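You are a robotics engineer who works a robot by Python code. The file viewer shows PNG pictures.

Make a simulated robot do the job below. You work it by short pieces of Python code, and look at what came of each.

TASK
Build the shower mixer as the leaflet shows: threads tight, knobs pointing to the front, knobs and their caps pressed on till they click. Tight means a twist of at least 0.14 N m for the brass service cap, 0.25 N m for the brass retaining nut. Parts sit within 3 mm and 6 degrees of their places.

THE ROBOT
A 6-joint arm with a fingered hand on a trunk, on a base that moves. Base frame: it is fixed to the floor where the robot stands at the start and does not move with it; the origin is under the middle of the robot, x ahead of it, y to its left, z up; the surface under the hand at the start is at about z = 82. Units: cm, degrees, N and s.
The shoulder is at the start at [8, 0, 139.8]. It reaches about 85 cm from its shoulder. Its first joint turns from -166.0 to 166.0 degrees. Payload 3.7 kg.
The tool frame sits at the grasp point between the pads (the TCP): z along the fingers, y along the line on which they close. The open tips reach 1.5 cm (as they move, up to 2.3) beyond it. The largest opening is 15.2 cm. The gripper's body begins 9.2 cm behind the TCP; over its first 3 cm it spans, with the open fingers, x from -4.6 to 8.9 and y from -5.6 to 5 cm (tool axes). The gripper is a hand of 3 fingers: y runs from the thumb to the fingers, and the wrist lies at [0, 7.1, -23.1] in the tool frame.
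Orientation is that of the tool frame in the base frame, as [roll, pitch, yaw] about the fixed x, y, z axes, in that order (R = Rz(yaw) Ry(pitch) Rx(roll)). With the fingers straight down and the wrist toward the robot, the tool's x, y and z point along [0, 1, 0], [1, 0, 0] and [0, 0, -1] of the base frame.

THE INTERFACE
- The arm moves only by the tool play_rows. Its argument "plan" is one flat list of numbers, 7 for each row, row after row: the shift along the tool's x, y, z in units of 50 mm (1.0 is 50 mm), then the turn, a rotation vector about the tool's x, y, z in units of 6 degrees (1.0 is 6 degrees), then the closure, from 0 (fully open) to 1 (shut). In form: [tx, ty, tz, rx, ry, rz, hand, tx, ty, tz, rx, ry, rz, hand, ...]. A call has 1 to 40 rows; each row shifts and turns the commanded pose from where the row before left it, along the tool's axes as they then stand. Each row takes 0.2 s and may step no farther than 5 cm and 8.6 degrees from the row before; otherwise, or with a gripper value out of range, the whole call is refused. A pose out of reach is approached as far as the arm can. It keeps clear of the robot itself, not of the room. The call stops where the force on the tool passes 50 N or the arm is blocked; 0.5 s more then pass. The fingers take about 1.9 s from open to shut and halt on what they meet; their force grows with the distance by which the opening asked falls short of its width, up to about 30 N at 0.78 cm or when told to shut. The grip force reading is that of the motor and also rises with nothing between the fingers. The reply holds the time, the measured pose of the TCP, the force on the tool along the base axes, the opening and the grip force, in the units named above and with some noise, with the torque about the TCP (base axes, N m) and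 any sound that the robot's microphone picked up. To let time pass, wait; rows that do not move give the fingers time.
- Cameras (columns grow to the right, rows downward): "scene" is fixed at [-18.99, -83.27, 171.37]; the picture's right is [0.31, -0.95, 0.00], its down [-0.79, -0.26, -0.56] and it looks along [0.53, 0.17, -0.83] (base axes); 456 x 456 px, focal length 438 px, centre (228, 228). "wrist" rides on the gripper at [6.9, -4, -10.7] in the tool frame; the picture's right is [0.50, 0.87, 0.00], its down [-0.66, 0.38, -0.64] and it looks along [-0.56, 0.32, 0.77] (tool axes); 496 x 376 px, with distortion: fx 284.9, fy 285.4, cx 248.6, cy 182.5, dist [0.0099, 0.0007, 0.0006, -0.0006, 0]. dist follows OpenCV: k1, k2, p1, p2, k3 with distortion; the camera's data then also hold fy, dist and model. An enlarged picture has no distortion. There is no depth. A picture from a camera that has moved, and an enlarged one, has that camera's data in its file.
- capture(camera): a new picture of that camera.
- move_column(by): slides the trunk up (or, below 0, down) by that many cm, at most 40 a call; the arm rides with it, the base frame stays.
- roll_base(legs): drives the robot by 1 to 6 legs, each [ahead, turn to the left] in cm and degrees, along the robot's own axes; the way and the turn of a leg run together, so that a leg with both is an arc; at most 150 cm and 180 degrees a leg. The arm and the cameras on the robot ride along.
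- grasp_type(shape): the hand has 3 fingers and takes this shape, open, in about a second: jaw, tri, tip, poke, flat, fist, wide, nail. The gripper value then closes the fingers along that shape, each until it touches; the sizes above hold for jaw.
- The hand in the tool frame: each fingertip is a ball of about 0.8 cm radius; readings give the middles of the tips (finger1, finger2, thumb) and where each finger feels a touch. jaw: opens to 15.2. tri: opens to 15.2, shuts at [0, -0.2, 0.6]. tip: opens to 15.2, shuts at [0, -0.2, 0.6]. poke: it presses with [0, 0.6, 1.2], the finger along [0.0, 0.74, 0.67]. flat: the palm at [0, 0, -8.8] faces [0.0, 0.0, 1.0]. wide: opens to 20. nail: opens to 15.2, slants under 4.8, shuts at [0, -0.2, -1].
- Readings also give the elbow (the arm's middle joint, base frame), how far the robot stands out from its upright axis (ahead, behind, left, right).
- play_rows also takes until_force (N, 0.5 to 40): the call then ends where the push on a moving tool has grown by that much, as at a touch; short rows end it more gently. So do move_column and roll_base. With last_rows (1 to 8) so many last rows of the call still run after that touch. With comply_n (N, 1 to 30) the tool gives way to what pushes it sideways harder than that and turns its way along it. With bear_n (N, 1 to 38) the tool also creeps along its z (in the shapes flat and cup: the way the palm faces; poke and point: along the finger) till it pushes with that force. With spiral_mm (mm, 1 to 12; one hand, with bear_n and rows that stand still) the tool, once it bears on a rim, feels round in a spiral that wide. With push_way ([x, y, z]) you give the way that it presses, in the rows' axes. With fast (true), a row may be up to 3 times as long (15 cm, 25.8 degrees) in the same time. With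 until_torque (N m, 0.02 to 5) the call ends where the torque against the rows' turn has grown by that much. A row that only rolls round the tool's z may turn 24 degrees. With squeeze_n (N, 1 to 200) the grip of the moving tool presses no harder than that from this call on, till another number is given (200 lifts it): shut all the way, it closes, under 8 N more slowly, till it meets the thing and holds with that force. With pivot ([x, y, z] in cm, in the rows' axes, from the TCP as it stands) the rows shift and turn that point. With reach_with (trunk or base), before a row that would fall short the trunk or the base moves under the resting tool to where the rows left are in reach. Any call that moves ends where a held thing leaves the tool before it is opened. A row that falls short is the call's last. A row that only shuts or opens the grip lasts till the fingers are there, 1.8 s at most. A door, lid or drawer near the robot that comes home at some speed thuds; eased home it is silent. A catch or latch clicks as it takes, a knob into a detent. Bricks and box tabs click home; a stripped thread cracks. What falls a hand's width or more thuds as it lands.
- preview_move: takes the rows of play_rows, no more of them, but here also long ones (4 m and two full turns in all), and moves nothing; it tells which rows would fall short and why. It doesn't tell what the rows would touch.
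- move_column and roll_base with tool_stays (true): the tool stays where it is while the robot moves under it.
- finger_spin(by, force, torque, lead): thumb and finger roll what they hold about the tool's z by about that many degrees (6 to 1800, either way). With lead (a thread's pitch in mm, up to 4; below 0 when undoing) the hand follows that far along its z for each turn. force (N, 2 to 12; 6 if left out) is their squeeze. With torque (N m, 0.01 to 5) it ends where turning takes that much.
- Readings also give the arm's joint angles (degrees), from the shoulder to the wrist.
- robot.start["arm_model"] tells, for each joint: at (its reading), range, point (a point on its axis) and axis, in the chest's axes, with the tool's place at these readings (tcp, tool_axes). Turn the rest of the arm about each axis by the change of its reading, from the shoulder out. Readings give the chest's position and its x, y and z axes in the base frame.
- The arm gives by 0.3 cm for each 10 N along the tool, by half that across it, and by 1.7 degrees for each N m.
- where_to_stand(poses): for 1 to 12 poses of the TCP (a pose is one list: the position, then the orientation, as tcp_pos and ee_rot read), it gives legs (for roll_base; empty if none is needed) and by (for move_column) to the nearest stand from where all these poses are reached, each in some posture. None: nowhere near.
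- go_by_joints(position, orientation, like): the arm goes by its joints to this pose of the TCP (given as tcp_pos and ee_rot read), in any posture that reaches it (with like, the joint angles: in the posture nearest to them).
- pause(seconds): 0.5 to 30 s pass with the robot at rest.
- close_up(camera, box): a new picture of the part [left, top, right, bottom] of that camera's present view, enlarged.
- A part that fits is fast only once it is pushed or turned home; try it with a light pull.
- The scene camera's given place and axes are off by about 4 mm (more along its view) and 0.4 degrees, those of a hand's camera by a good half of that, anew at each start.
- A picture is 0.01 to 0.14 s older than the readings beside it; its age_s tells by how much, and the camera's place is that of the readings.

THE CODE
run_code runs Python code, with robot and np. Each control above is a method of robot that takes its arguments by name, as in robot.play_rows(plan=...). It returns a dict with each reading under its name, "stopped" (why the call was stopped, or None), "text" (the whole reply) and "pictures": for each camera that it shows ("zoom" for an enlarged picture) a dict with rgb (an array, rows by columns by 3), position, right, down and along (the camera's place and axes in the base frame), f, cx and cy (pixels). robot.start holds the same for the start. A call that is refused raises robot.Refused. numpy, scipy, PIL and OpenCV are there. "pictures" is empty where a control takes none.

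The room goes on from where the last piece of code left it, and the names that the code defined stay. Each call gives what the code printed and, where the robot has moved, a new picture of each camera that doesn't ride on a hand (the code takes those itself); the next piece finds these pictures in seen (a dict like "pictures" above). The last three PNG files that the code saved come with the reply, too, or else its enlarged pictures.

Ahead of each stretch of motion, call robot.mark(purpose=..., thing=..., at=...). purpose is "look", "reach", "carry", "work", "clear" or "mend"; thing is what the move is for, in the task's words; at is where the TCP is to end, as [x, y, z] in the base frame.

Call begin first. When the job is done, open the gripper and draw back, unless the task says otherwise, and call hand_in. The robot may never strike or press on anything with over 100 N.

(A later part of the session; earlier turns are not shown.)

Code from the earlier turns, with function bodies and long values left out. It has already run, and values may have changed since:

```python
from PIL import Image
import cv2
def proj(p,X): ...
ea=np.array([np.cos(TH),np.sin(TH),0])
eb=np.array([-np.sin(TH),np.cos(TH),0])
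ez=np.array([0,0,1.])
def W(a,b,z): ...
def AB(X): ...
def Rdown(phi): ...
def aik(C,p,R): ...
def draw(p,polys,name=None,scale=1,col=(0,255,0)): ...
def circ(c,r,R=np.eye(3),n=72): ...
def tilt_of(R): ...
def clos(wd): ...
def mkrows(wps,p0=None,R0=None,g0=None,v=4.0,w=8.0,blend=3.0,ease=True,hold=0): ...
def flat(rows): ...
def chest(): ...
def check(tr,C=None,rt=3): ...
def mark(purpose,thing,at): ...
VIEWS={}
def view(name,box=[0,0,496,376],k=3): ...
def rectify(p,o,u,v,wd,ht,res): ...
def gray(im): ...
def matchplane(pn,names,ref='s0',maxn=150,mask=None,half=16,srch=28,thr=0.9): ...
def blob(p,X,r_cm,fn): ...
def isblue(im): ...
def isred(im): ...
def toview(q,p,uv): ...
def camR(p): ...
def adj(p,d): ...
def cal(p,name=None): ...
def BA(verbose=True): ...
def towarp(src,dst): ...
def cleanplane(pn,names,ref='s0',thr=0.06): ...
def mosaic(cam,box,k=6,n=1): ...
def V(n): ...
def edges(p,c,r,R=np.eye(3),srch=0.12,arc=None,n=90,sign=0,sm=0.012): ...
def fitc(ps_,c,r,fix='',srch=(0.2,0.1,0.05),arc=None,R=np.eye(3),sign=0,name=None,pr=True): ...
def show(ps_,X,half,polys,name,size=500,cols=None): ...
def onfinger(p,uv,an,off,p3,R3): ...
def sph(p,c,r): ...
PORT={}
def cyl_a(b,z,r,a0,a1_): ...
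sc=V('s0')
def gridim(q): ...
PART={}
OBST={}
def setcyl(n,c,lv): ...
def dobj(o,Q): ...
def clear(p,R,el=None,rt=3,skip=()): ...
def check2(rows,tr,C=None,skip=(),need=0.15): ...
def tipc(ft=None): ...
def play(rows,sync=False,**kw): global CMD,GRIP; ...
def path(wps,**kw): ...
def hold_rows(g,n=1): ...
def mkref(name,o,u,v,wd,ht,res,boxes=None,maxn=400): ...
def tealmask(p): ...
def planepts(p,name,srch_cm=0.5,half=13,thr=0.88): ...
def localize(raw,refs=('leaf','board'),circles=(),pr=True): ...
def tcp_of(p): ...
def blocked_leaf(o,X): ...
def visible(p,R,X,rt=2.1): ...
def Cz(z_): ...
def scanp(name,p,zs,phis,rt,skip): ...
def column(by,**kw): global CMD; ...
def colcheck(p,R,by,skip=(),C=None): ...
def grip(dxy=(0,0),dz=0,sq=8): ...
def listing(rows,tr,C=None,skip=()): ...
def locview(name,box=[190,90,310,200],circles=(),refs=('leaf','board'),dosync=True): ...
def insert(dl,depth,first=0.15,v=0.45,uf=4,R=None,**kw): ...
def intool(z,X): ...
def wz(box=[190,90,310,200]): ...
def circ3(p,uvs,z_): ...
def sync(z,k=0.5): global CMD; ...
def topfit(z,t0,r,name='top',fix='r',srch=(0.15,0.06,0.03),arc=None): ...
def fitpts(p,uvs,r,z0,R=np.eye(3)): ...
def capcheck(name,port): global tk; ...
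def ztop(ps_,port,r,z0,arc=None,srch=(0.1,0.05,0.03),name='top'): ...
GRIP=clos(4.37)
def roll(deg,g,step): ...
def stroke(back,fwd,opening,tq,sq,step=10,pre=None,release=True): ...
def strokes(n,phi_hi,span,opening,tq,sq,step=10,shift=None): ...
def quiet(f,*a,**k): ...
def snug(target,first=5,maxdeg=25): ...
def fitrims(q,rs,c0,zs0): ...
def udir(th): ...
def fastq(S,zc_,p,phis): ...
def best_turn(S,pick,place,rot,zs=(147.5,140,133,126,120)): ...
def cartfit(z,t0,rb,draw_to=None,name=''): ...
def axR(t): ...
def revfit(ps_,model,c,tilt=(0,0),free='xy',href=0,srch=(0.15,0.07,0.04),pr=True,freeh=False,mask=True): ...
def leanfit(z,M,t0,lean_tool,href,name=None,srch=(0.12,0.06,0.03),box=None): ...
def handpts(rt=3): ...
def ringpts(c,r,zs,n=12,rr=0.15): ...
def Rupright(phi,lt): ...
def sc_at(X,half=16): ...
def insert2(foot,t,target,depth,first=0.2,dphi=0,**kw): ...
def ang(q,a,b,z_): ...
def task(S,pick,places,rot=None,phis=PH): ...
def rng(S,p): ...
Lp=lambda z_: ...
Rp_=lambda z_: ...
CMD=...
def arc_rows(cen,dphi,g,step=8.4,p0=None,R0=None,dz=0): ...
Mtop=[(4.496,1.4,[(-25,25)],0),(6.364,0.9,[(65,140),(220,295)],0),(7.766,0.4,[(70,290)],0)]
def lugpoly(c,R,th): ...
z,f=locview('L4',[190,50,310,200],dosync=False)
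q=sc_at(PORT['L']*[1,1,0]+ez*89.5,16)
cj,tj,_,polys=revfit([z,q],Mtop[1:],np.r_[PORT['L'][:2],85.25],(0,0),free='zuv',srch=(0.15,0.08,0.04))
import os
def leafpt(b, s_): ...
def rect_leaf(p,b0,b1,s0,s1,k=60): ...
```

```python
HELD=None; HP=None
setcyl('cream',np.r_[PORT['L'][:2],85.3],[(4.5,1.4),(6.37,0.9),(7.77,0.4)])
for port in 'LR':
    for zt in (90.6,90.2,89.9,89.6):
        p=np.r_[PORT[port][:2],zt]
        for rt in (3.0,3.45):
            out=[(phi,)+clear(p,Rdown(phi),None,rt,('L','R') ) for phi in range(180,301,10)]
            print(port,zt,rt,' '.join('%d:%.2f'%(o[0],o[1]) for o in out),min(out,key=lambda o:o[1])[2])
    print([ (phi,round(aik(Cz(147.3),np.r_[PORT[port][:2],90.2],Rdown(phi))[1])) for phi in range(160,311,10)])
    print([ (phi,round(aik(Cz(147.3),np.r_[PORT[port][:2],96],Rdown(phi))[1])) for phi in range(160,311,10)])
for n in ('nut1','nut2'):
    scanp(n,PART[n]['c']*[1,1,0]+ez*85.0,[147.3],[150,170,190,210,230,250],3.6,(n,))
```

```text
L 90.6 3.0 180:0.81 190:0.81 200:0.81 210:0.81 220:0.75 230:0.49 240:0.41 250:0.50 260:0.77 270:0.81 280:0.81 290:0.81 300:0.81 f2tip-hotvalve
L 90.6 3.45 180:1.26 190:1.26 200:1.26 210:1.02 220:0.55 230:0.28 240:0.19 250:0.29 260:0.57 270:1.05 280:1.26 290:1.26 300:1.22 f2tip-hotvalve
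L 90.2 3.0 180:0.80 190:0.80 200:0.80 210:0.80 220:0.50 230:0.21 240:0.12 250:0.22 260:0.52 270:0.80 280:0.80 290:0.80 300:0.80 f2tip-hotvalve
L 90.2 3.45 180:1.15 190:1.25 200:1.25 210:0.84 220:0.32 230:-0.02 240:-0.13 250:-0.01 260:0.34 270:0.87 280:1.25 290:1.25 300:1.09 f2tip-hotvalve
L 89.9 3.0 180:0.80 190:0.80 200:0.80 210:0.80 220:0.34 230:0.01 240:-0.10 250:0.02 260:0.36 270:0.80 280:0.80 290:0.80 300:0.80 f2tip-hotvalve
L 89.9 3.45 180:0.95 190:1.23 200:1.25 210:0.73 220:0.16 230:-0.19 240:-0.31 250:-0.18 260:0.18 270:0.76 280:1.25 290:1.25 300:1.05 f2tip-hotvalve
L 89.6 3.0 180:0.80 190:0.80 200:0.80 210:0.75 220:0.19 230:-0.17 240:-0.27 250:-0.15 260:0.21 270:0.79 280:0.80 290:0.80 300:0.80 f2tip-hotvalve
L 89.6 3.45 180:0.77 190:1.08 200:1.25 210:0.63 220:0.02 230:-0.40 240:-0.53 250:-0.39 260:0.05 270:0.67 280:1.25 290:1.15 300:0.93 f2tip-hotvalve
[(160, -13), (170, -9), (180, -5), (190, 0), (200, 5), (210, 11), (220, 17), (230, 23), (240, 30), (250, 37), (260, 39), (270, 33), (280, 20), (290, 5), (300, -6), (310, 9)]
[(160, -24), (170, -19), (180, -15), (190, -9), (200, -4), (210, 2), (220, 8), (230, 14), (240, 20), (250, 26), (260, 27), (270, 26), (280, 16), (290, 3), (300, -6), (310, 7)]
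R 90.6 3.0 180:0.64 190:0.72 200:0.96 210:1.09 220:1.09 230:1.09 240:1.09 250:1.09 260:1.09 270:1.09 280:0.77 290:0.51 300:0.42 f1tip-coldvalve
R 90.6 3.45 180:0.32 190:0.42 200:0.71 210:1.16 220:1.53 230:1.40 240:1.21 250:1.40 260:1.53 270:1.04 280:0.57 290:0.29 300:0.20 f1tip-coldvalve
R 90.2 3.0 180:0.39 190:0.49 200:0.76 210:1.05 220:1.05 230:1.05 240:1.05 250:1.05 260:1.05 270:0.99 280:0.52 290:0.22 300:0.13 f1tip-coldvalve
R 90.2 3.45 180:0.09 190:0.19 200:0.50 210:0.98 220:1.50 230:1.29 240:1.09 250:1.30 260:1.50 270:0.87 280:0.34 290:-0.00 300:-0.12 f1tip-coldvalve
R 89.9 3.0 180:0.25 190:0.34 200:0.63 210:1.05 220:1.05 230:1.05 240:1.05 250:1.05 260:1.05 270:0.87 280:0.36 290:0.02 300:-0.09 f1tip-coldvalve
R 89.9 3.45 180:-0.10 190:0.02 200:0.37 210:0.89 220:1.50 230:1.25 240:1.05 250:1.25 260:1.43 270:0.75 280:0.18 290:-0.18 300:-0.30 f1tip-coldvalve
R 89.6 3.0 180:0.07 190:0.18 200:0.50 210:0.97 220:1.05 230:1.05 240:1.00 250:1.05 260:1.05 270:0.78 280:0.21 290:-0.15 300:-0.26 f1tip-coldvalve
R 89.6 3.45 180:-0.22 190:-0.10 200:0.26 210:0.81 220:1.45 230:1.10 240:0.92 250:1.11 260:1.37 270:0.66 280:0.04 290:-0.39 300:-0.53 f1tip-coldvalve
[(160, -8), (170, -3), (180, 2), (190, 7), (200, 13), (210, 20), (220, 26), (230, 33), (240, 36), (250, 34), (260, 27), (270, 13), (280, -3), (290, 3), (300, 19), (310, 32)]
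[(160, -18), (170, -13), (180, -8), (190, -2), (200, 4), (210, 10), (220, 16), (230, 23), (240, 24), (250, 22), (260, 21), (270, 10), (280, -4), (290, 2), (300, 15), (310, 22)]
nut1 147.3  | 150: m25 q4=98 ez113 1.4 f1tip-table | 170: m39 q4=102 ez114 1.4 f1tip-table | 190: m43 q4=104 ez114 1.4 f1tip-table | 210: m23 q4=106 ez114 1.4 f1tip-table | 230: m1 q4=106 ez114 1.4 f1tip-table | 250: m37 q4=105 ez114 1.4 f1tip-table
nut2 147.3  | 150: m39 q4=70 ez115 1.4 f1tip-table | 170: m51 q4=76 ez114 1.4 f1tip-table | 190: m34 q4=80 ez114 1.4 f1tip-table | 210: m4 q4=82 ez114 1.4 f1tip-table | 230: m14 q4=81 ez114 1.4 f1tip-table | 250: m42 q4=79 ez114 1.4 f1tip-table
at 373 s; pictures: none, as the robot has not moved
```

```python
sync(z)
cN=PART['nut1']['c']*[1,1,0]+ez*82.25
mark('clear','cream cartridge',CMD[0]+4*ez)
g=clos(2.9)
hov=np.r_[cN[:2],87.4]
p0=CMD[0]
rows,tr=mkrows([(np.r_[PORT['L'][:2],96.3],Rdown(215),g),(W(52,-46,97.0),Rdown(212),clos(4.5)),(hov+4*ez,Rdown(200),clos(5.7)),(hov,None,None)],p0,CMD[1],g,blend=2.0)
GR=GRIP; GRIP=g; listing(rows,tr); ok=check2(rows,tr); GRIP=GR
```

```text
sync by [-0.03 -0.26 -0.07] [ 0.06 -0.17  0.15]
[ 55.33 -33.76  92.6 ] 213 m 10 [ 106. -105.  -90.] (0.39, 'f2tip-cream')
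[ 55.52 -33.95  95.71] 215 m 5 [ 111. -110.  -98.] (1.75, 'f2tip-cream')
[ 54.63 -37.11  96.5 ] 214 m 6 [ 117. -109. -102.] (2.15, 'f2tip-cream')
[ 53.51 -40.9   96.71] 213 m 8 [ 122. -107. -105.] (2.63, 'thtip-blue')
[ 52.39 -44.68  96.91] 212 m 13 [ 127. -102. -110.] (2.84, 'f2tip-blue')
[ 51.26 -48.35  96.25] 210 m 19 [ 128.  -96. -113.] (4.06, 'f2tip-blue')
[ 50.12 -51.95  95.09] 208 m 19 [ 128.  -89. -117.] (4.49, 'f2tip-coldvalve')
[ 48.99 -55.55  93.93] 205 m 21 [ 126.  -81. -123.] (5.05, 'f2tip-coldvalve')
[ 47.85 -59.16  92.77] 203 m 23 [ 124.  -73. -130.] (6.65, 'thtip-nut1')
[ 46.76 -62.62  91.51] 200 m 26 [ 121.  -67. -138.] (5.41, 'thtip-nut1')
[ 46.5  -63.44  88.63] 200 m 33 [ 114.  -60. -137.] (2.81, 'f1tip-nut1')
[ 46.5  -63.44  87.4 ] 200 m 36 [ 111.  -58. -136.] (1.74, 'f1tip-nut1')
  rows 12 joint margin (5.3, array([ -80.,   -1.,    0.,  111.,  -43., -110.,  -98.])) clear (0.39, 'f2tip-cream') elbow z 113 | would fall short: row 8, 9, 10, 11, 12 (row 8: the arm would meet the robot's body; short by 0.9 cm and 1.0 degrees; another posture of the arm reaches the last pose; with reach_with the robot looks for a place from which the rows are in reach)
at 373 s; pictures: scene
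```

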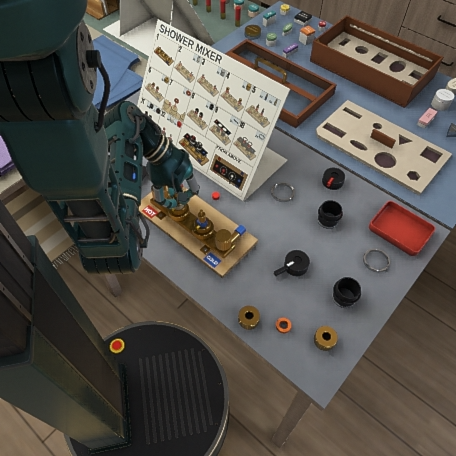

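```python
def pv(rows):
    return robot.preview_move(plan=flat(rows[:40]))['text'].split('\n')[0][:170]
for phi in (150,165,180,190,200,215):
    for zz in (87.4,84.9):
        rows,tr=mkrows([(np.r_[PORT['L'][:2],96.3],Rdown(215),g),(W(55,-46,96.5),Rdown(210),clos(4.5)),(W(54,-62,90),Rdown(phi),clos(4.5)),(np.r_[cN[:2],zz],Rdown(phi),clos(5.7))],p0,CMD[1],g,blend=2.0)
        q_,m,el=aik(chest(),*tr[-1])
        print(phi,zz,len(rows),q_.round(),AB(el).round(1),pv(rows))
```

```text
150 87.4 16 [-11. -13.   0. 104. -40. -94. -88.] [ 26.5 -45.6 113.2] every row is in reach
150 84.9 16 [-11. -12.   0.  98. -40. -89. -85.] [ 26.8 -45.8 113.2] every row is in reach
165 87.4 14 [ -11.  -16.    0.  107.  -39.  -83. -100.] [ 24.9 -44.8 113.5] every row is in reach
165 84.9 14 [-11. -15.   0. 101. -40. -79. -96.] [ 25.3 -45.  113.4] every row is in reach
180 87.4 13 [  -9.  -19.    0.  109.  -36.  -72. -113.] [ 23.5 -43.8 113.8] every row is in reach
180 84.9 13 [  -9.  -18.    0.  103.  -37.  -68. -109.] [ 23.9 -44.  113.7] every row is in reach
190 87.4 13 [  -7.  -20.    0.  110.  -33.  -65. -123.] [ 22.8 -43.1 114.1] every row is in reach
190 84.9 13 [  -7.  -20.    0.  104.  -34.  -61. -120.] [ 23.2 -43.3 114. ] every row is in reach
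200 87.4 13 [  -4.  -22.    0.  111.  -27.  -58. -136.] [ 22.4 -42.2 114.3] every row is in reach
200 84.9 13 [  -4.  -21.    0.  105.  -28.  -53. -133.] [ 22.8 -42.5 114.2] every row is in reach
215 87.4 13 [   2.  -23.    0.  112.  -13.  -51. -160.] [ 22.3 -41.  114.5] would fall short: row 13 (row 13: the arm would meet the robot's body; short by 0.4 cm and 0.0 degrees; the last pose is in reach with the trunk moved by -15.0 cm; with r
215 84.9 13 [   2.  -22.    0.  106.  -14.  -45. -158.] [ 22.7 -41.3 114.4] every row is in reach
at 373 s; pictures: scene
```

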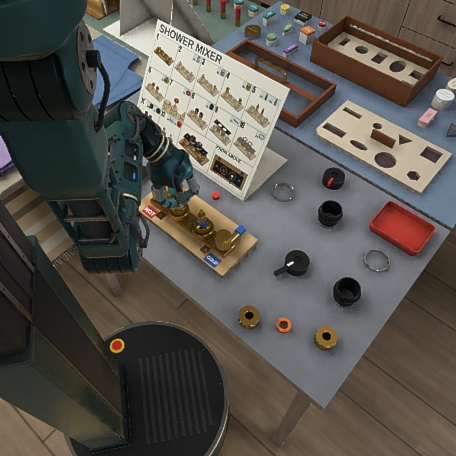

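```python
rows,tr=mkrows([(np.r_[PORT['L'][:2],96.3],Rdown(215),g),(W(54.5,-46,96.7),Rdown(208),clos(4.5)),(W(49,-62,91),Rdown(192),clos(5.7)),(hov+0.8*ez,Rdown(190),None),(hov,None,None)],p0,CMD[1],g,blend=2.5)
GR=GRIP; GRIP=g; ok=check2(rows,tr); GRIP=GR
if ok:
    play(hold_rows(g))
    mark('reach','brass retaining nut',np.r_[cN[:2],84.9])
    play(rows)
    z=cal(view('n1',[180,50,320,200],k=5))
    draw(z,[circ(cN,2.25),circ(cN+2.8*ez,2.25),circ(cN+2.8*ez,0.93)],'a.png')
    q=sc_at(np.r_[PORT['L'][0]*0.5+PORT['R'][0]*0.5,PORT['L'][1]*0.5+PORT['R'][1]*0.5,89],30); draw(q,[],'b.png')
```

```text
rows 12 joint margin (5.6, array([ -79.,   -1.,    0.,  111.,  -43., -109.,  -98.])) clear (0.38, 'f2tip-cream') elbow z 113 | every row is in reach
t 374.2 tcp(ab) [ 55.25 -33.57  91.4 ] phi 212.7 tilt [2.8  0.26] F(ab) [0.54 0.02 0.4 ] Tq [-0.01, 0.01, -0.01] w 3.05 gf 0.1 stop: None
    mean force: [-0.06, -0.15, 0.63] | fingertips: [[1.87, 1.07, 0.63], [-1.98, 1.14, 0.57], [0.02, -2.28, 0.6]] | joint angles: [-81.4, -3.1, 0.0, 103.3, -42.1, -103.2, -86.7] | joints allow a turn about the tool's z of: [20.0, -80.0]
    meas-cmd [0.04 0.27 0.02] [-0.03  0.09 -0.07]
t 377.1 tcp(ab) [ 46.32 -63.46  87.33] phi 190.0 tilt [ 0.03 -0.2 ] F(ab) [-0.46 -0.2  -0.4 ] Tq [0.02, 0.02, -0.01] w 5.73 gf 0.1 stop: None
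    fingertips: [[3.16, 1.77, 0.64], [-3.07, 1.82, 0.61], [-0.02, -3.57, 0.66]] | joint angles: [-6.0, -20.7, 0.0, 110.1, -32.5, -64.3, -123.6] | joints allow a turn about the tool's z of: [80.0, -10.0]
    meas-cmd [-0.19 -0.03 -0.07] [-0.19  0.05  0.  ]
at 377 s; pictures: scene, a.png, b.png
```

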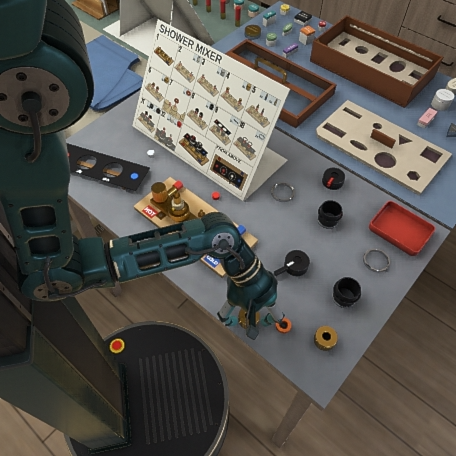

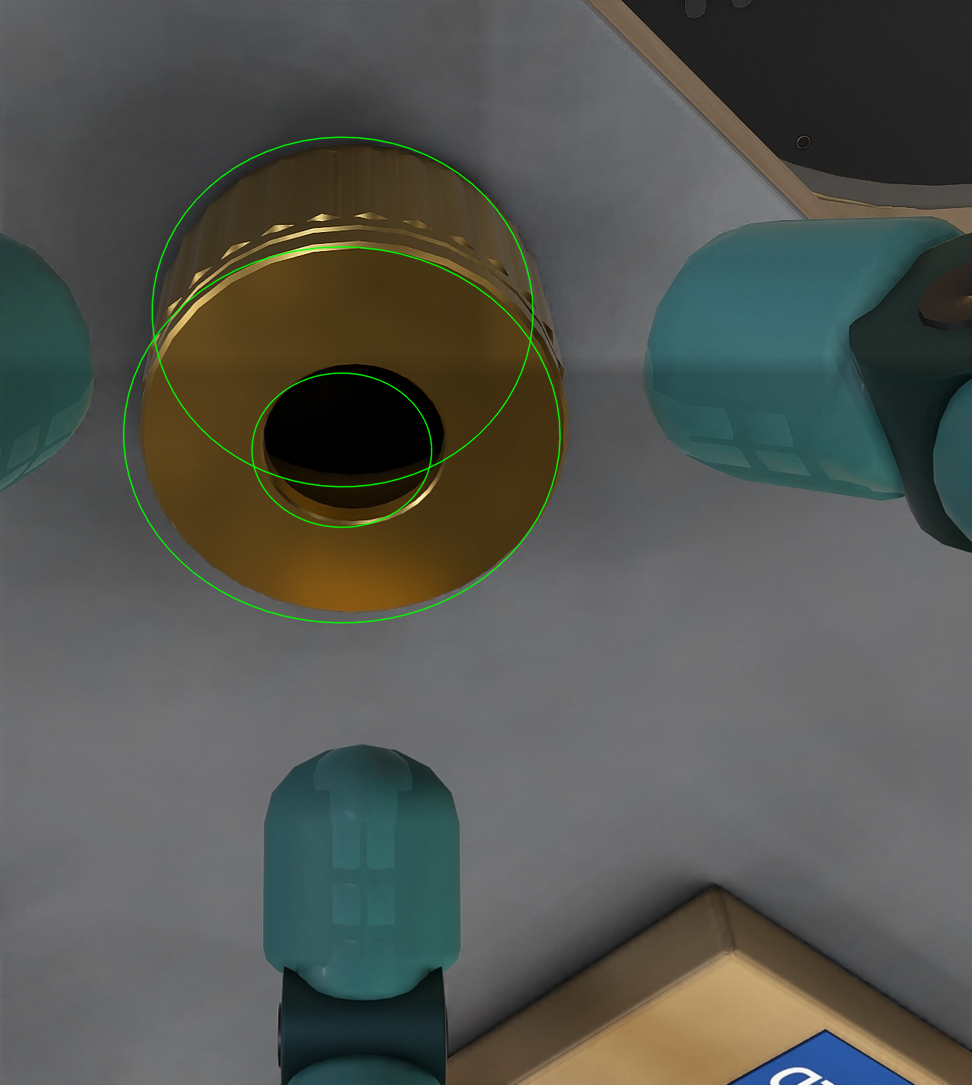

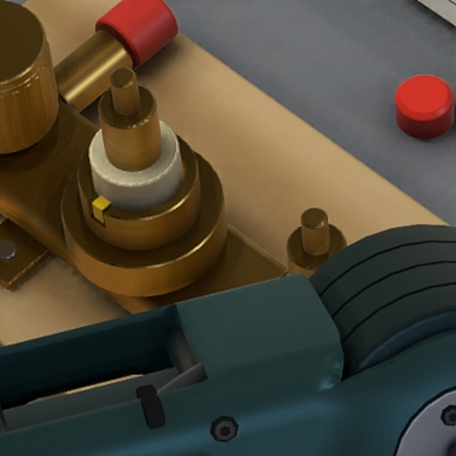

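```python
f=cal(view('n1f',k=3))
try:
    d=localize(VIEWS['n1f'],refs=('leaf','board'))
except Exception as e: print(e); d=np.zeros(6)
q=sc_at(cN+1.5*ez,18)
ct,rt_=fitc([z],cN+2.7*ez+W(0.0,0.12,0),2.2,fix='z',arc=[(80,280)],name='top far side')
ch,rh=fitc([z],cN+2.7*ez+W(0.0,0.12,0),0.95,fix='z',arc=[(-80,80)],name='hole near')
cbt,_=fitc([z],np.r_[ct[:2],82.25],rt_,fix='xyr',arc=[(-50,50)],name='bottom')
print(intool(z,ct),intool(z,cbt))
draw(z,[circ(ct,rt_),circ(ch,rh),circ(cbt,rt_)],'a.png'); draw(q,[circ(ct,rt_),circ(ch,rh),circ(cbt,rt_)],'b.png',1.5)
```

```text
loc d [-0.085 -0.152 -0.003 -0.194 -0.155 -0.101] sd [0.081 0.045 0.114 0.105 0.17  0.143] [(4, 0.008), (30, 0.003)]
top far side [ 46.408 -63.368  84.95 ] r 2.195 med 0.004 n 50
hole near [ 46.398 -63.359  84.95 ] r 0.941 med 0.001 n 40
bottom [ 46.408 -63.368  82.395] r 2.195 med 0.004 n 25
[-0.27  0.05  2.44] [-0.26  0.05  5.  ]
at 377 s; pictures: a.png, b.png
```

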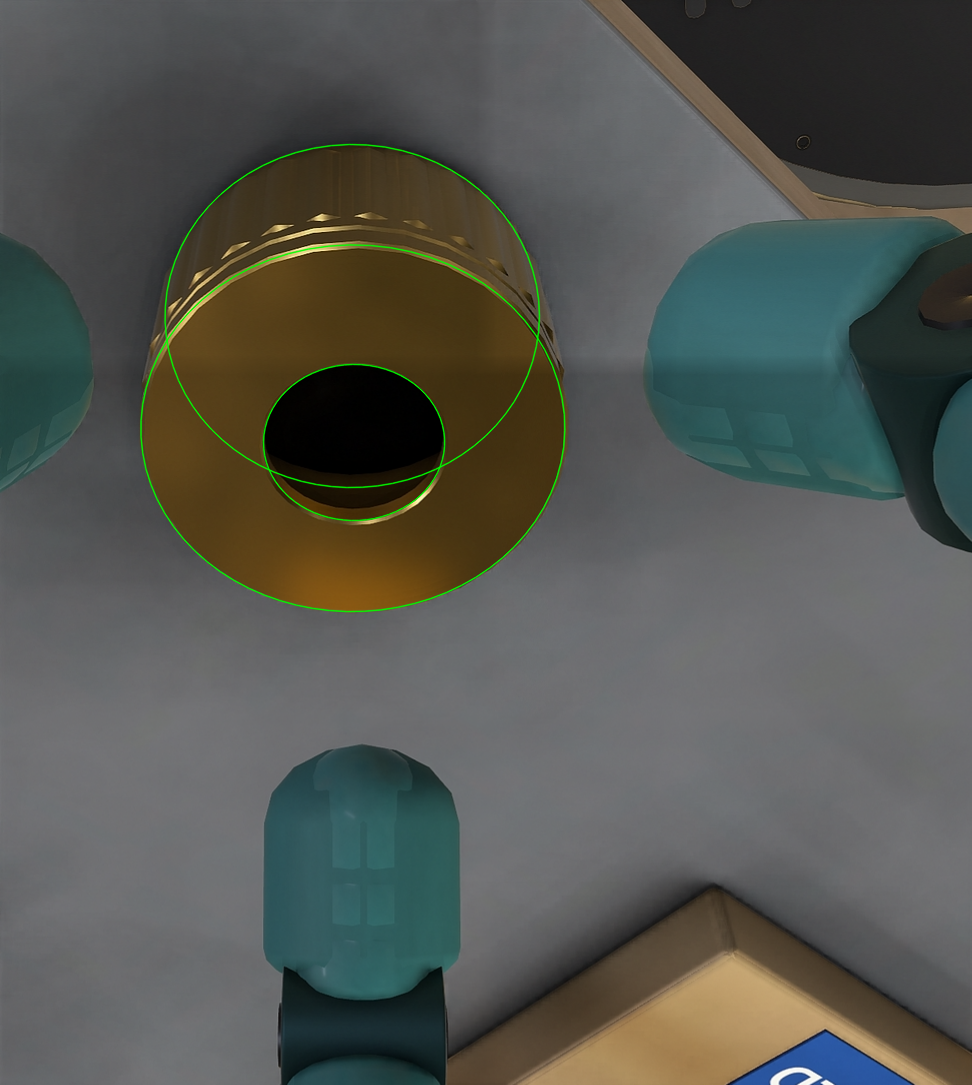

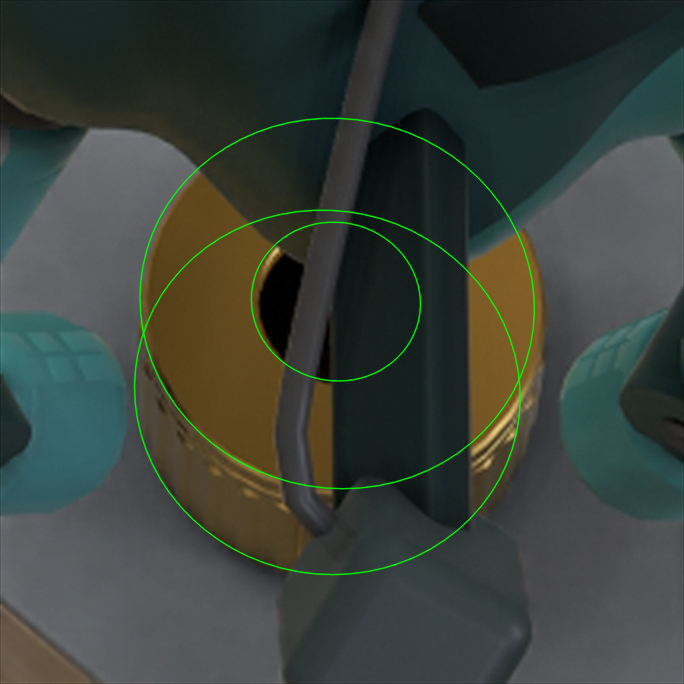

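```python
ti=intool(z,ct); dl=CMD[1]@np.r_[ti[:2]-[0.03,0.05],0]
rows,tr=path([(CMD[0]+dl-0.7*ez,None,None),(CMD[0]+dl-2.65*ez,None,None)],v=1.2,blend=0.3)
if check2(rows,tr,skip=('nut1',)):
    r=play(rows,until_force=4)
    z=wz([180,50,320,220]); c_,t_=topfit(z,[0,0,-0.2],2.2,fix='r',arc=[(80,280)])
    draw(z,[circ(c_,2.2),circ(c_,0.94)],'a.png')
```

```text
rows 4 joint margin (37.9, array([  -6.,  -20.,    0.,  109.,  -33.,  -64., -123.])) clear (1.1, 'f1tip-table') elbow z 114 | every row is in reach
t 378.6 tcp(ab) [ 46.81 -63.29  84.71] phi 190.0 tilt [ 0.03 -0.2 ] F(ab) [-0.09 -0.04 -0.3 ] Tq [-0.01, 0.03, -0.01] w 5.73 gf 0.1 stop: None
    fingertips: [[3.16, 1.77, 0.64], [-3.07, 1.82, 0.61], [-0.02, -3.57, 0.66]] | joint angles: [-7.5, -19.4, 0.0, 103.5, -34.7, -60.6, -118.8] | joints allow a turn about the tool's z of: [90.0, -30.0]
    meas-cmd [ 0.01  0.09 -0.04] [-0.19  0.05  0.  ]
top [ 46.43  -63.432  84.823] r 2.200 med 0.003 n 50
    in tool [ 0.21 -0.04 -0.08]
at 379 s; pictures: scene, a.png
```

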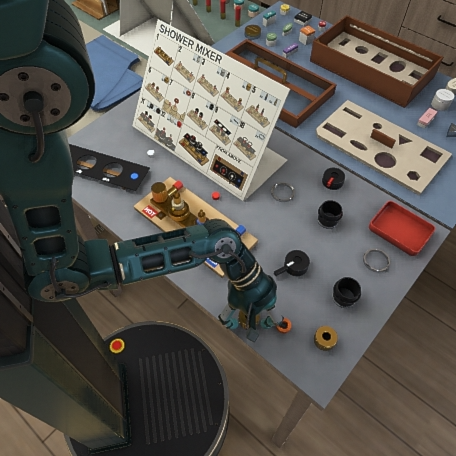

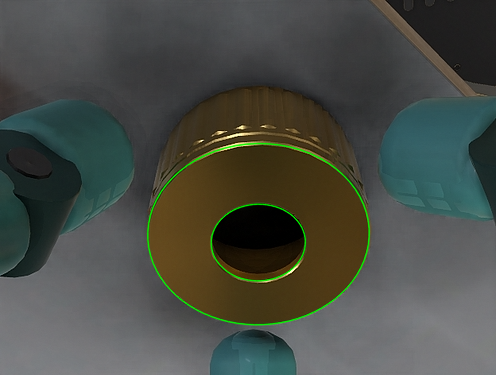

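```python
r=grip(dxy=(0.15,-0.07),dz=0.12,sq=12); r=play(hold_rows(1.0,1))
z=cal(view('n1g',[180,50,320,220],k=5)); c_,tN=topfit(z,[0,0,-0.2],2.2,fix='r',arc=[(100,260),(-40,40)])
ch,th_=topfit(z,tN,0.94,fix='zr',arc=[(-80,80)])
draw(z,[circ(c_,2.2),circ(c_,0.94)],'a.png',0.8)
```

```text
t 380.1 tcp(ab) [ 46.67 -63.26  84.69] phi 190.0 tilt [ 0.03 -0.2 ] F(ab) [ 0.69 -0.57 -0.1 ] Tq [-0.01, 0.0, -0.03] w 4.27 gf 11.9 stop: None
    fingertips: [[2.42, 1.41, 0.6], [-2.4, 1.43, 0.56], [0.01, -2.78, 0.53]] | touch: [[1.85, 1.07, 0.6], [-1.9, 1.15, 0.52], [-0.02, -2.16, 0.54]] | joint angles: [-6.8, -19.4, 0.0, 103.3, -34.5, -60.1, -119.2] | joints allow a turn about the tool's z of: [90.0, -30.0]
    meas-cmd [0.01 0.23 0.06] [-0.19  0.05  0.  ]
    tips (array([0.  , 0.01, 0.56]), np.float64(2.791458499499195))
t 380.4 tcp(ab) [ 46.68 -63.26  84.69] phi 190.0 tilt [ 0.03 -0.2 ] F(ab) [ 0.06 -0.63 -0.1 ] Tq [0.0, 0.0, 0.05] w 4.28 gf 12.0 stop: None
    mean force: [-0.3, 0.36, 0.07] | fingertips: [[2.42, 1.41, 0.6], [-2.25, 1.41, 0.48], [0.01, -2.78, 0.53]] | touch: [[1.9, 1.07, 0.6], [-1.91, 1.11, 0.53], [0.03, -2.19, 0.48]] | joint angles: [-6.8, -19.4, 0.0, 103.3, -34.5, -60.1, -119.2] | joints allow a turn about the tool's z of: [90.0, -30.0]
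    meas-cmd [0.02 0.22 0.06] [-0.19  0.05  0.  ]
top [ 46.548 -63.487  84.906] r 2.200 med 0.003 n 60
    in tool [-0.04  0.03 -0.27]
top [ 46.519 -63.517  84.906] r 0.940 med 0.001 n 40
    in tool [-0.    0.   -0.27]
at 380 s; pictures: scene, a.png
```

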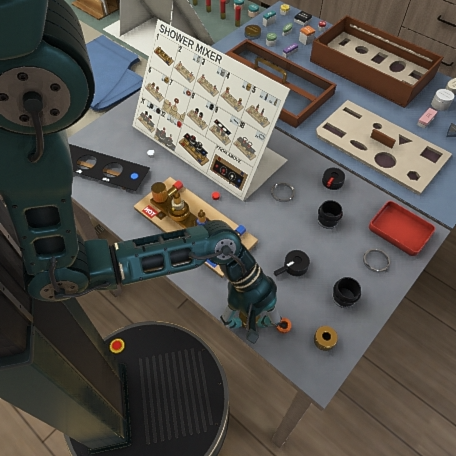

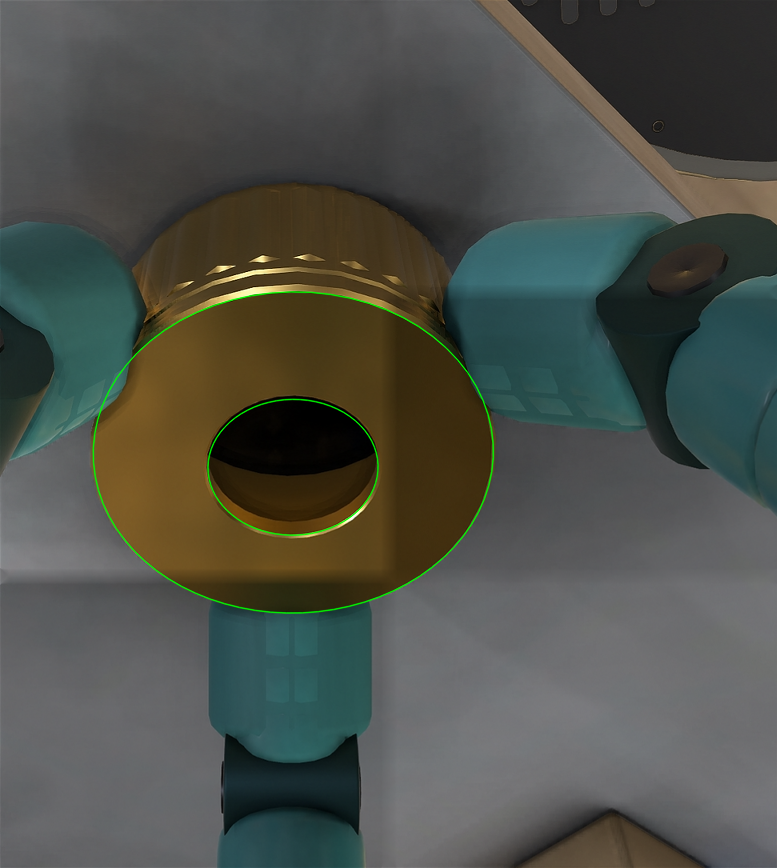

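```python
sync(z)
OBST.pop('nut1',None); HELD=2.8; HP=ringpts([0,0],2.25,[2.4,1.2,0],rr=0.17)
pL=PORT['L'][:2]
wps=[(CMD[0]+1.5*ez,None,None),(W(52.5,-60,91.5),Rdown(208),None),(W(56,-47,97.2),Rdown(242),None),(np.r_[pL,97.0],Rdown(275),None),(np.r_[pL,94.0],Rdown(280),None)]
rows,tr=path(wps,blend=2.0)
listing(rows,tr,skip=('table',)); ok=check2(rows,tr,skip=('table',))
```

```text
sync by [-0.14 -0.04  0.  ] [-0.32  0.05  0.02]
[ 46.55 -63.5   85.8 ] 190 m 41 [ 106.  -62. -122.] (3.03, 'thtip-orange')
[ 48.54 -62.33  87.95] 196 m 36 [ 111.  -65. -126.] (4.66, 'thtip-orange')
[ 51.07 -60.84  90.21] 204 m 33 [ 114.  -69. -131.] (4.33, 'held-lever')
[ 52.83 -58.74  92.04] 211 m 29 [ 118.  -71. -135.] (5.04, 'f2tip-coldvalve')
[ 53.62 -55.85  93.32] 219 m 26 [ 121.  -73. -137.] (3.64, 'f2tip-coldvalve')
[ 54.4  -52.96  94.59] 226 m 23 [ 124.  -76. -139.] (2.8, 'held-coldvalve')
[ 55.18 -50.06  95.86] 234 m 21 [ 126.  -78. -141.] (3.84, 'held-coldvalve')
[ 55.85 -47.13  96.96] 242 m 19 [ 128.  -80. -144.] (3.27, 'f2tip-blue')
[ 55.93 -44.08  97.16] 249 m 19 [ 128.  -80. -145.] (1.76, 'held-blue')
[ 55.86 -40.98  97.11] 257 m 20 [ 127.  -79. -146.] (2.01, 'held-blue')
[ 55.79 -37.89  97.06] 264 m 21 [ 126.  -79. -148.] (2.01, 'held-blue')
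[ 55.72 -34.8   97.02] 272 m 22 [ 124.  -78. -150.] (1.6, 'held-cream')
[ 55.69 -33.53  95.18] 278 m 18 [ 120.  -73. -154.] (1.51, 'held-cream')
[ 55.69 -33.53  94.  ] 280 m 17 [ 118.  -69. -155.] (1.01, 'held-cream')
  rows 14 joint margin (16.9, array([ -72.,  -12.,    0.,  118.,  -16.,  -69., -155.])) clear (1.01, 'held-cream') elbow z 113 | every row is in reach
at 380 s; pictures: scene
```

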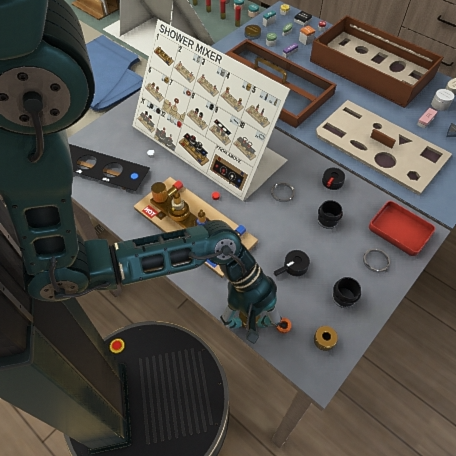

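```python
mark('carry','brass retaining nut',np.r_[pL,90.4])
r=play(rows)
z,f=locview('N2',[180,70,320,230])
c_,tN=topfit(z,[0,0,-0.27],2.2,fix='r',arc=[(100,260),(-40,40)])
q=sc_at(np.r_[pL,92],22)
polys=[circ(c_,2.2),circ(c_,0.94),circ(np.r_[pL,93.07],0.4),circ(np.r_[pL,91.67],0.9),circ(np.r_[pL,88.45],1.87)]
draw(z,polys,'a.png',0.8); draw(q,polys,'b.png',1.6); print(AB(c_-PORT['L']))
```

```text
t 383.7 tcp(ab) [ 55.95 -33.42  94.04] phi 279.9 tilt [-0.18 -0.13] F(ab) [ 1.14 -0.37 -0.5 ] Tq [-0.01, 0.03, 0.02] w 4.24 gf 11.5 stop: None
    fingertips: [[2.42, 1.41, 0.6], [-2.25, 1.41, 0.48], [0.01, -2.78, 0.53]] | touch: [[1.93, 1.1, 0.58], [-1.97, 1.06, 0.48], [-0.07, -2.22, 0.44]] | joint angles: [-71.6, -11.4, 0.0, 117.7, -16.5, -70.0, -154.9] | joints allow a turn about the tool's z of: [70.0, -10.0]
    meas-cmd [0.26 0.11 0.04] [-0.05  0.22 -0.1 ]
loc d [-0.149  0.005 -0.024 -0.019 -0.195 -0.007] sd [0.089 0.09  0.147 0.201 0.201 0.247] [(12, 0.003)]
    sync by [ 0.29  0.07 -0.02] [ 0.04  0.07 -0.34]
top [ 55.975 -33.431  94.275] r 2.200 med 0.003 n 57
    in tool [-0.03 -0.   -0.29]
[0.29 0.1  5.82]
at 384 s; pictures: scene, a.png, b.png
```

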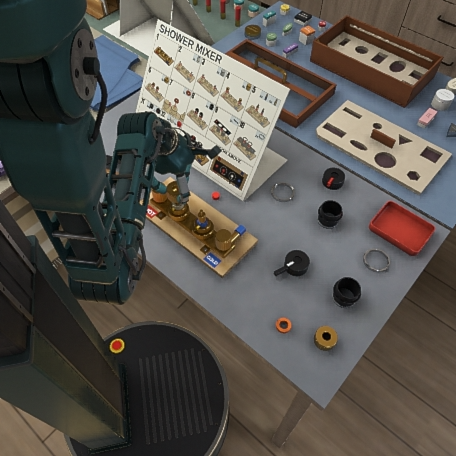

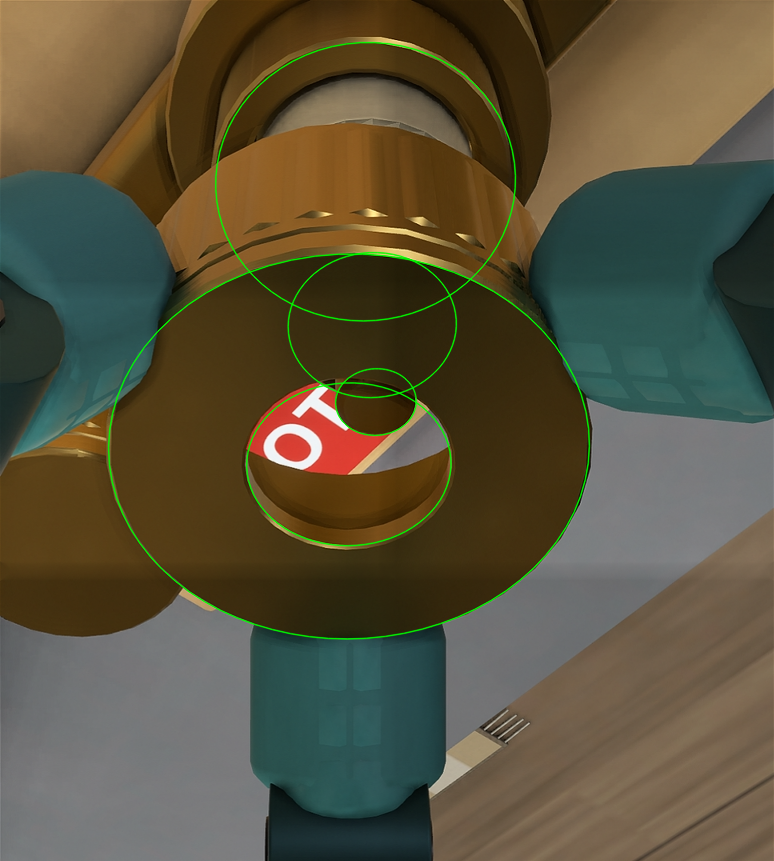

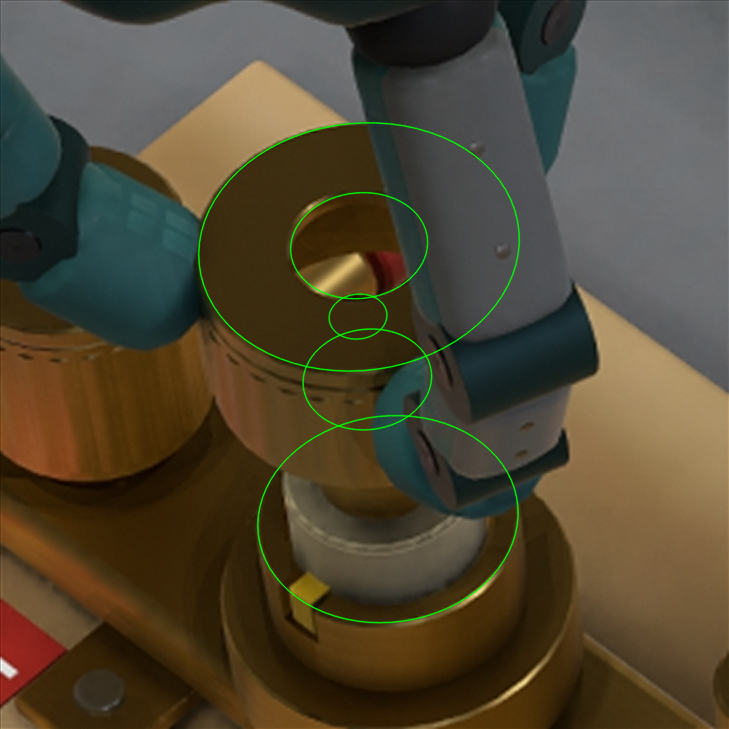

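```python
cs_,_=fitc([z],np.r_[pL,93.07],0.4,fix='zr',arc=[(110,250)],name='stem',srch=(0.1,0.05,0.03))
cb,_=fitc([z],np.r_[pL,88.45],1.87,fix='zr',arc=[(-70,70)],name='boss',srch=(0.12,0.05,0.03))
cq,_=fitc([q],c_,2.2,fix='zr',arc=[(190,300)],name='nut scene',srch=(0.12,0.05,0.03))
dl=np.r_[cs_[:2]-c_[:2],0]; print(AB(dl))
r=insert(dl,1.95,first=0.3,v=0.6,uf=3)
def nutlook(name,port,tz=-0.28):
    pp_=PORT[port][:2]
    z,f=locview(name,[180,70,320,230],dosync=False)
    c_,tN=topfit(z,[0,0,tz],2.2,fix='r',arc=[(100,260),(-40,40)])
    q=sc_at(np.r_[pp_,91],20)
    cs_,_=fitc([z],np.r_[pp_,93.07],0.4,fix='zr',arc=[(70,290)],name='stem',srch=(0.15,0.05,0.03))
    polys=[circ(c_,2.2),circ(c_,0.94),circ(cs_,0.4),circ(np.r_[cs_[:2],91.67],0.9),circ(np.r_[pp_,88.45],1.87)]
    draw(z,polys,'a.png',0.9); draw(q,polys,'b.png',1.6); print('nut-port',AB(c_-PORT[port]),'nut-stem',AB(c_-cs_))
    return z,q,c_,cs_
z,q,c_,cs_=nutlook('N3','L')
```

```text
stem [ 55.697 -33.538  93.07 ] r 0.400 med 0.001 n 35
boss [ 55.715 -33.511  88.45 ] r 1.870 med 0.005 n 32
nut scene [ 55.914 -33.402  94.275] r 2.200 med 0.001 n 21
[-0.28 -0.11  0.  ]
  shift [-0.28 -0.11  0.  ] rows 1 3
t 385.0 tcp(ab) [ 55.71 -33.51  92.09] phi 279.7 tilt [-0.18 -0.13] F(ab) [ 0.33 -0.51  0.  ] Tq [0.0, -0.03, -0.01] w 4.2 gf 12.0 stop: None
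    fingertips: [[2.42, 1.41, 0.6], [-2.36, 1.31, 0.44], [0.01, -2.78, 0.53]] | touch: [[1.92, 1.14, 0.58], [-1.78, 1.15, 0.5], [0.09, -2.29, 0.48]] | joint angles: [-71.7, -12.1, 0.0, 114.1, -17.0, -65.9, -153.5] | joints allow a turn about the tool's z of: [80.0, -10.0]
    meas-cmd [0.01 0.06 0.06] [-0.07  0.18 -0.13]
loc d [0. 0. 0. 0. 0. 0.] sd [0.15 0.15 0.15 0.25 0.25 0.25] []
top [ 55.799 -33.6    92.358] r 2.200 med 0.003 n 58
    in tool [-0.06  0.02 -0.23]
stem [ 55.682 -33.618  93.07 ] r 0.400 med 0.001 n 54
nut-port [ 0.11 -0.07  3.91] nut-stem [ 0.12  0.02 -0.71]
at 385 s; pictures: scene, a.png, b.png
```

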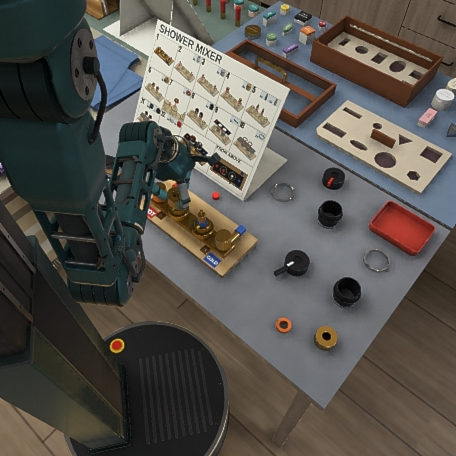

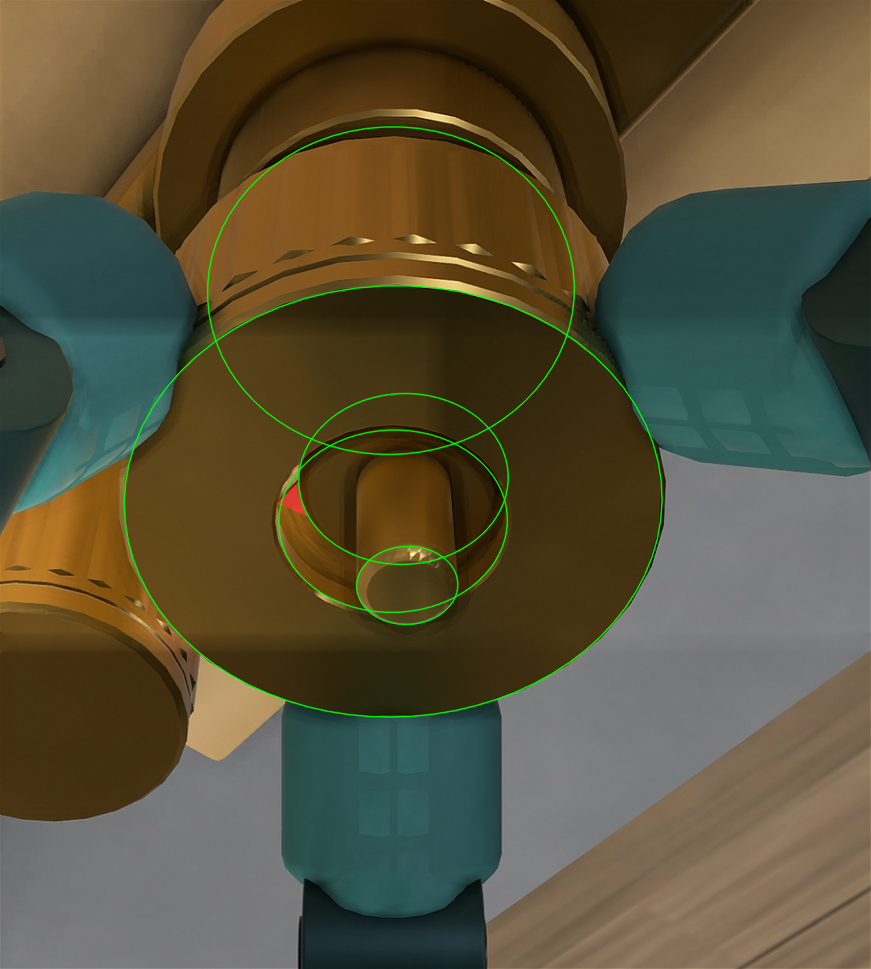

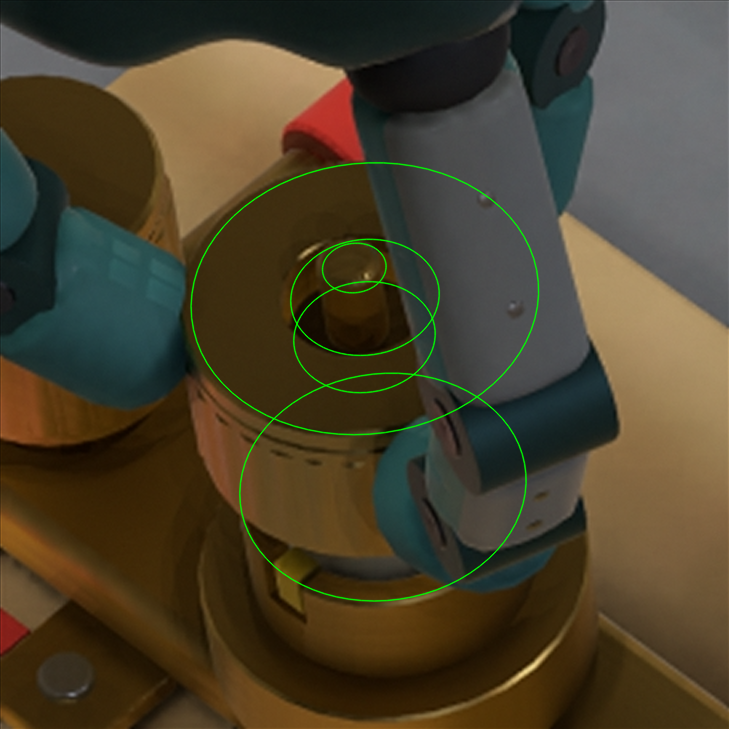

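```python
def lateral(p,cA,cB):
    v=(np.array(cA)-p['position'])[:2]; v/=np.linalg.norm(v); n=np.array([-v[1],v[0]]); return n,float(n@(np.array(cA)-cB)[:2])
cq,_=fitc([q],c_,0.97,fix='zr',arc=[(180,340)],name='hole scene',srch=(0.15,0.05,0.03))
cq2,_=fitc([q],c_,2.2,fix='zr',arc=[(190,300)],name='nut scene',srch=(0.15,0.05,0.03))
csq,_=fitc([q],cs_,0.4,fix='zr',arc=[(70,290)],name='stem scene',srch=(0.12,0.05,0.03))
n1,d1=lateral(z,c_,cs_); n2,d2=lateral(q,cq2,csq); n3,d3=lateral(q,cq,csq)
x=np.linalg.solve(np.array([n1,n2]),[d1,(d2+d3)/2]); print(d1,d2,d3,AB(np.r_[x,0]))
draw(q,[circ(cq,0.97),circ(cq2,2.2),circ(csq,0.4)],'b.png',2.4)
```

```text
hole scene [ 55.766 -33.538  92.358] r 0.970 med 0.003 n 28
nut scene [ 55.733 -33.508  92.358] r 2.200 med 0.002 n 25
stem scene [ 55.69  -33.507  93.07 ] r 0.400 med 0.003 n 52
-0.0991952983595179 -0.034659070833177166 -0.07925659853039713 [0.1  0.04 0.  ]
at 385 s; pictures: b.png
```

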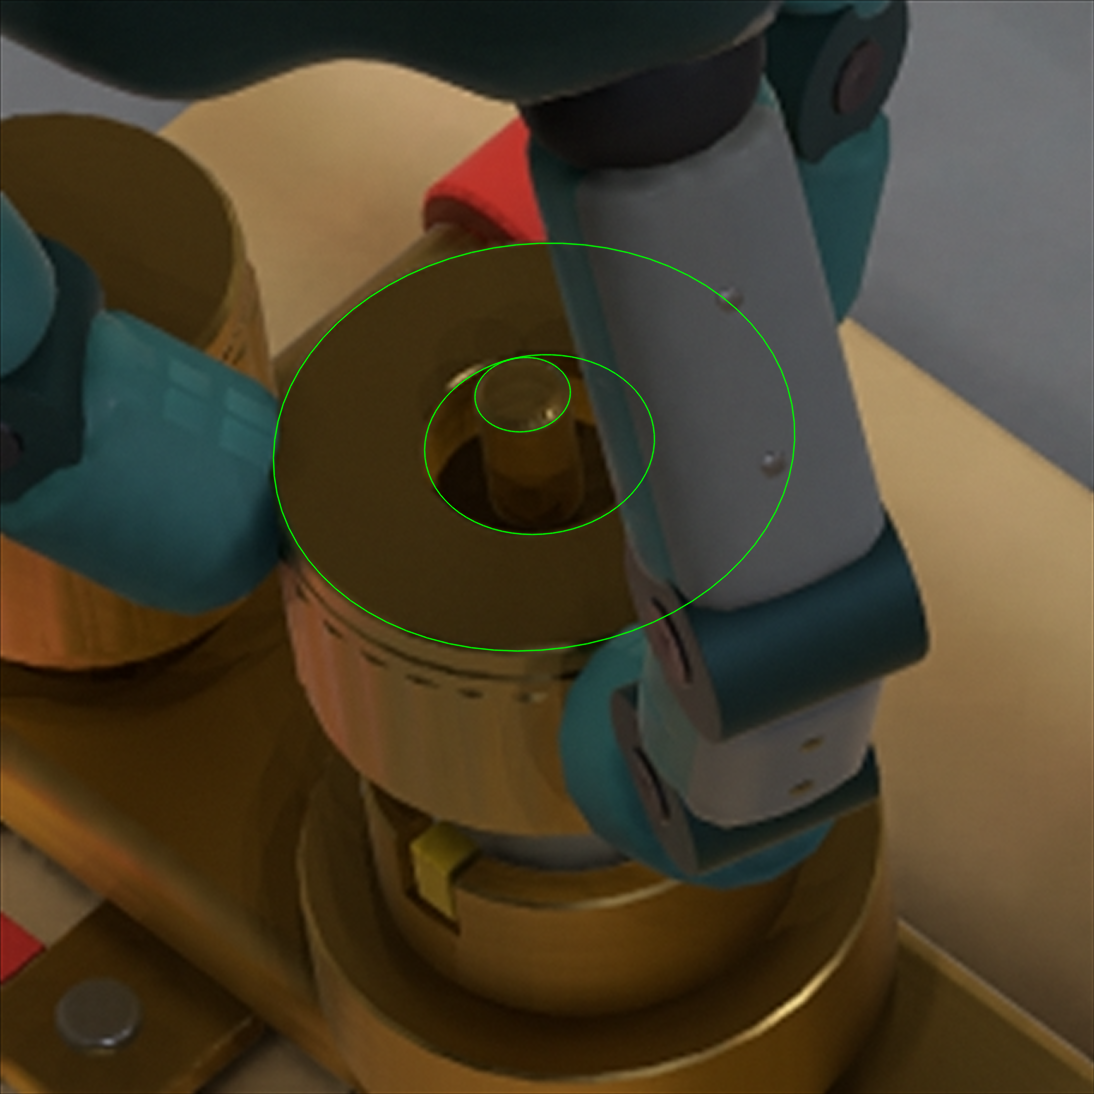

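```python
r=insert(W(-0.09,-0.03,0),2.2,first=0.1,v=0.35,uf=4)
z,q,c_,cs_=nutlook('N4','L')
```

```text
shift [-0.09 -0.03  0.  ] rows 1 6
t 387.2 tcp(ab) [ 55.81 -33.64  90.08] phi 279.7 tilt [-0.08 -0.12] F(ab) [0.35 0.7  0.8 ] Tq [-0.04, -0.02, 0.03] w 4.23 gf 12.2 stop: stopped in row 7: the force on the tool changed by as much as was asked; the commanded pose now lies on the row's line, as far along as the tool got
    fingertips: [[2.21, 1.37, 0.55], [-2.31, 1.47, 0.47], [0.01, -2.78, 0.53]] | touch: [[1.86, 1.06, 0.45], [-2.01, 1.08, 0.43], [-0.01, -2.16, 0.47]] | joint angles: [-71.8, -12.4, 0.0, 110.1, -17.8, -61.7, -151.9] | joints allow a turn about the tool's z of: [90.0, -10.0] | stopped in row 7: the force on the tool changed by as much as was asked; the commanded pose now lies on the row's line, as far along as the tool got
    meas-cmd [ 0.2  -0.04  0.25] [-0.09  0.09 -0.13]
loc d [-0.081 -0.015 -0.011  0.014 -0.091  0.007] sd [0.086 0.086 0.148 0.207 0.207 0.249] [(8, 0.002)]
top [ 55.74  -33.562  90.408] r 2.200 med 0.003 n 48
    in tool [-0.09  0.04 -0.21]
stem [ 55.677 -33.547  93.07 ] r 0.400 med 0.003 n 55
nut-port [ 0.05 -0.03  1.96] nut-stem [ 0.06 -0.02 -2.66]
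at 387 s; pictures: scene, a.png, b.png
```

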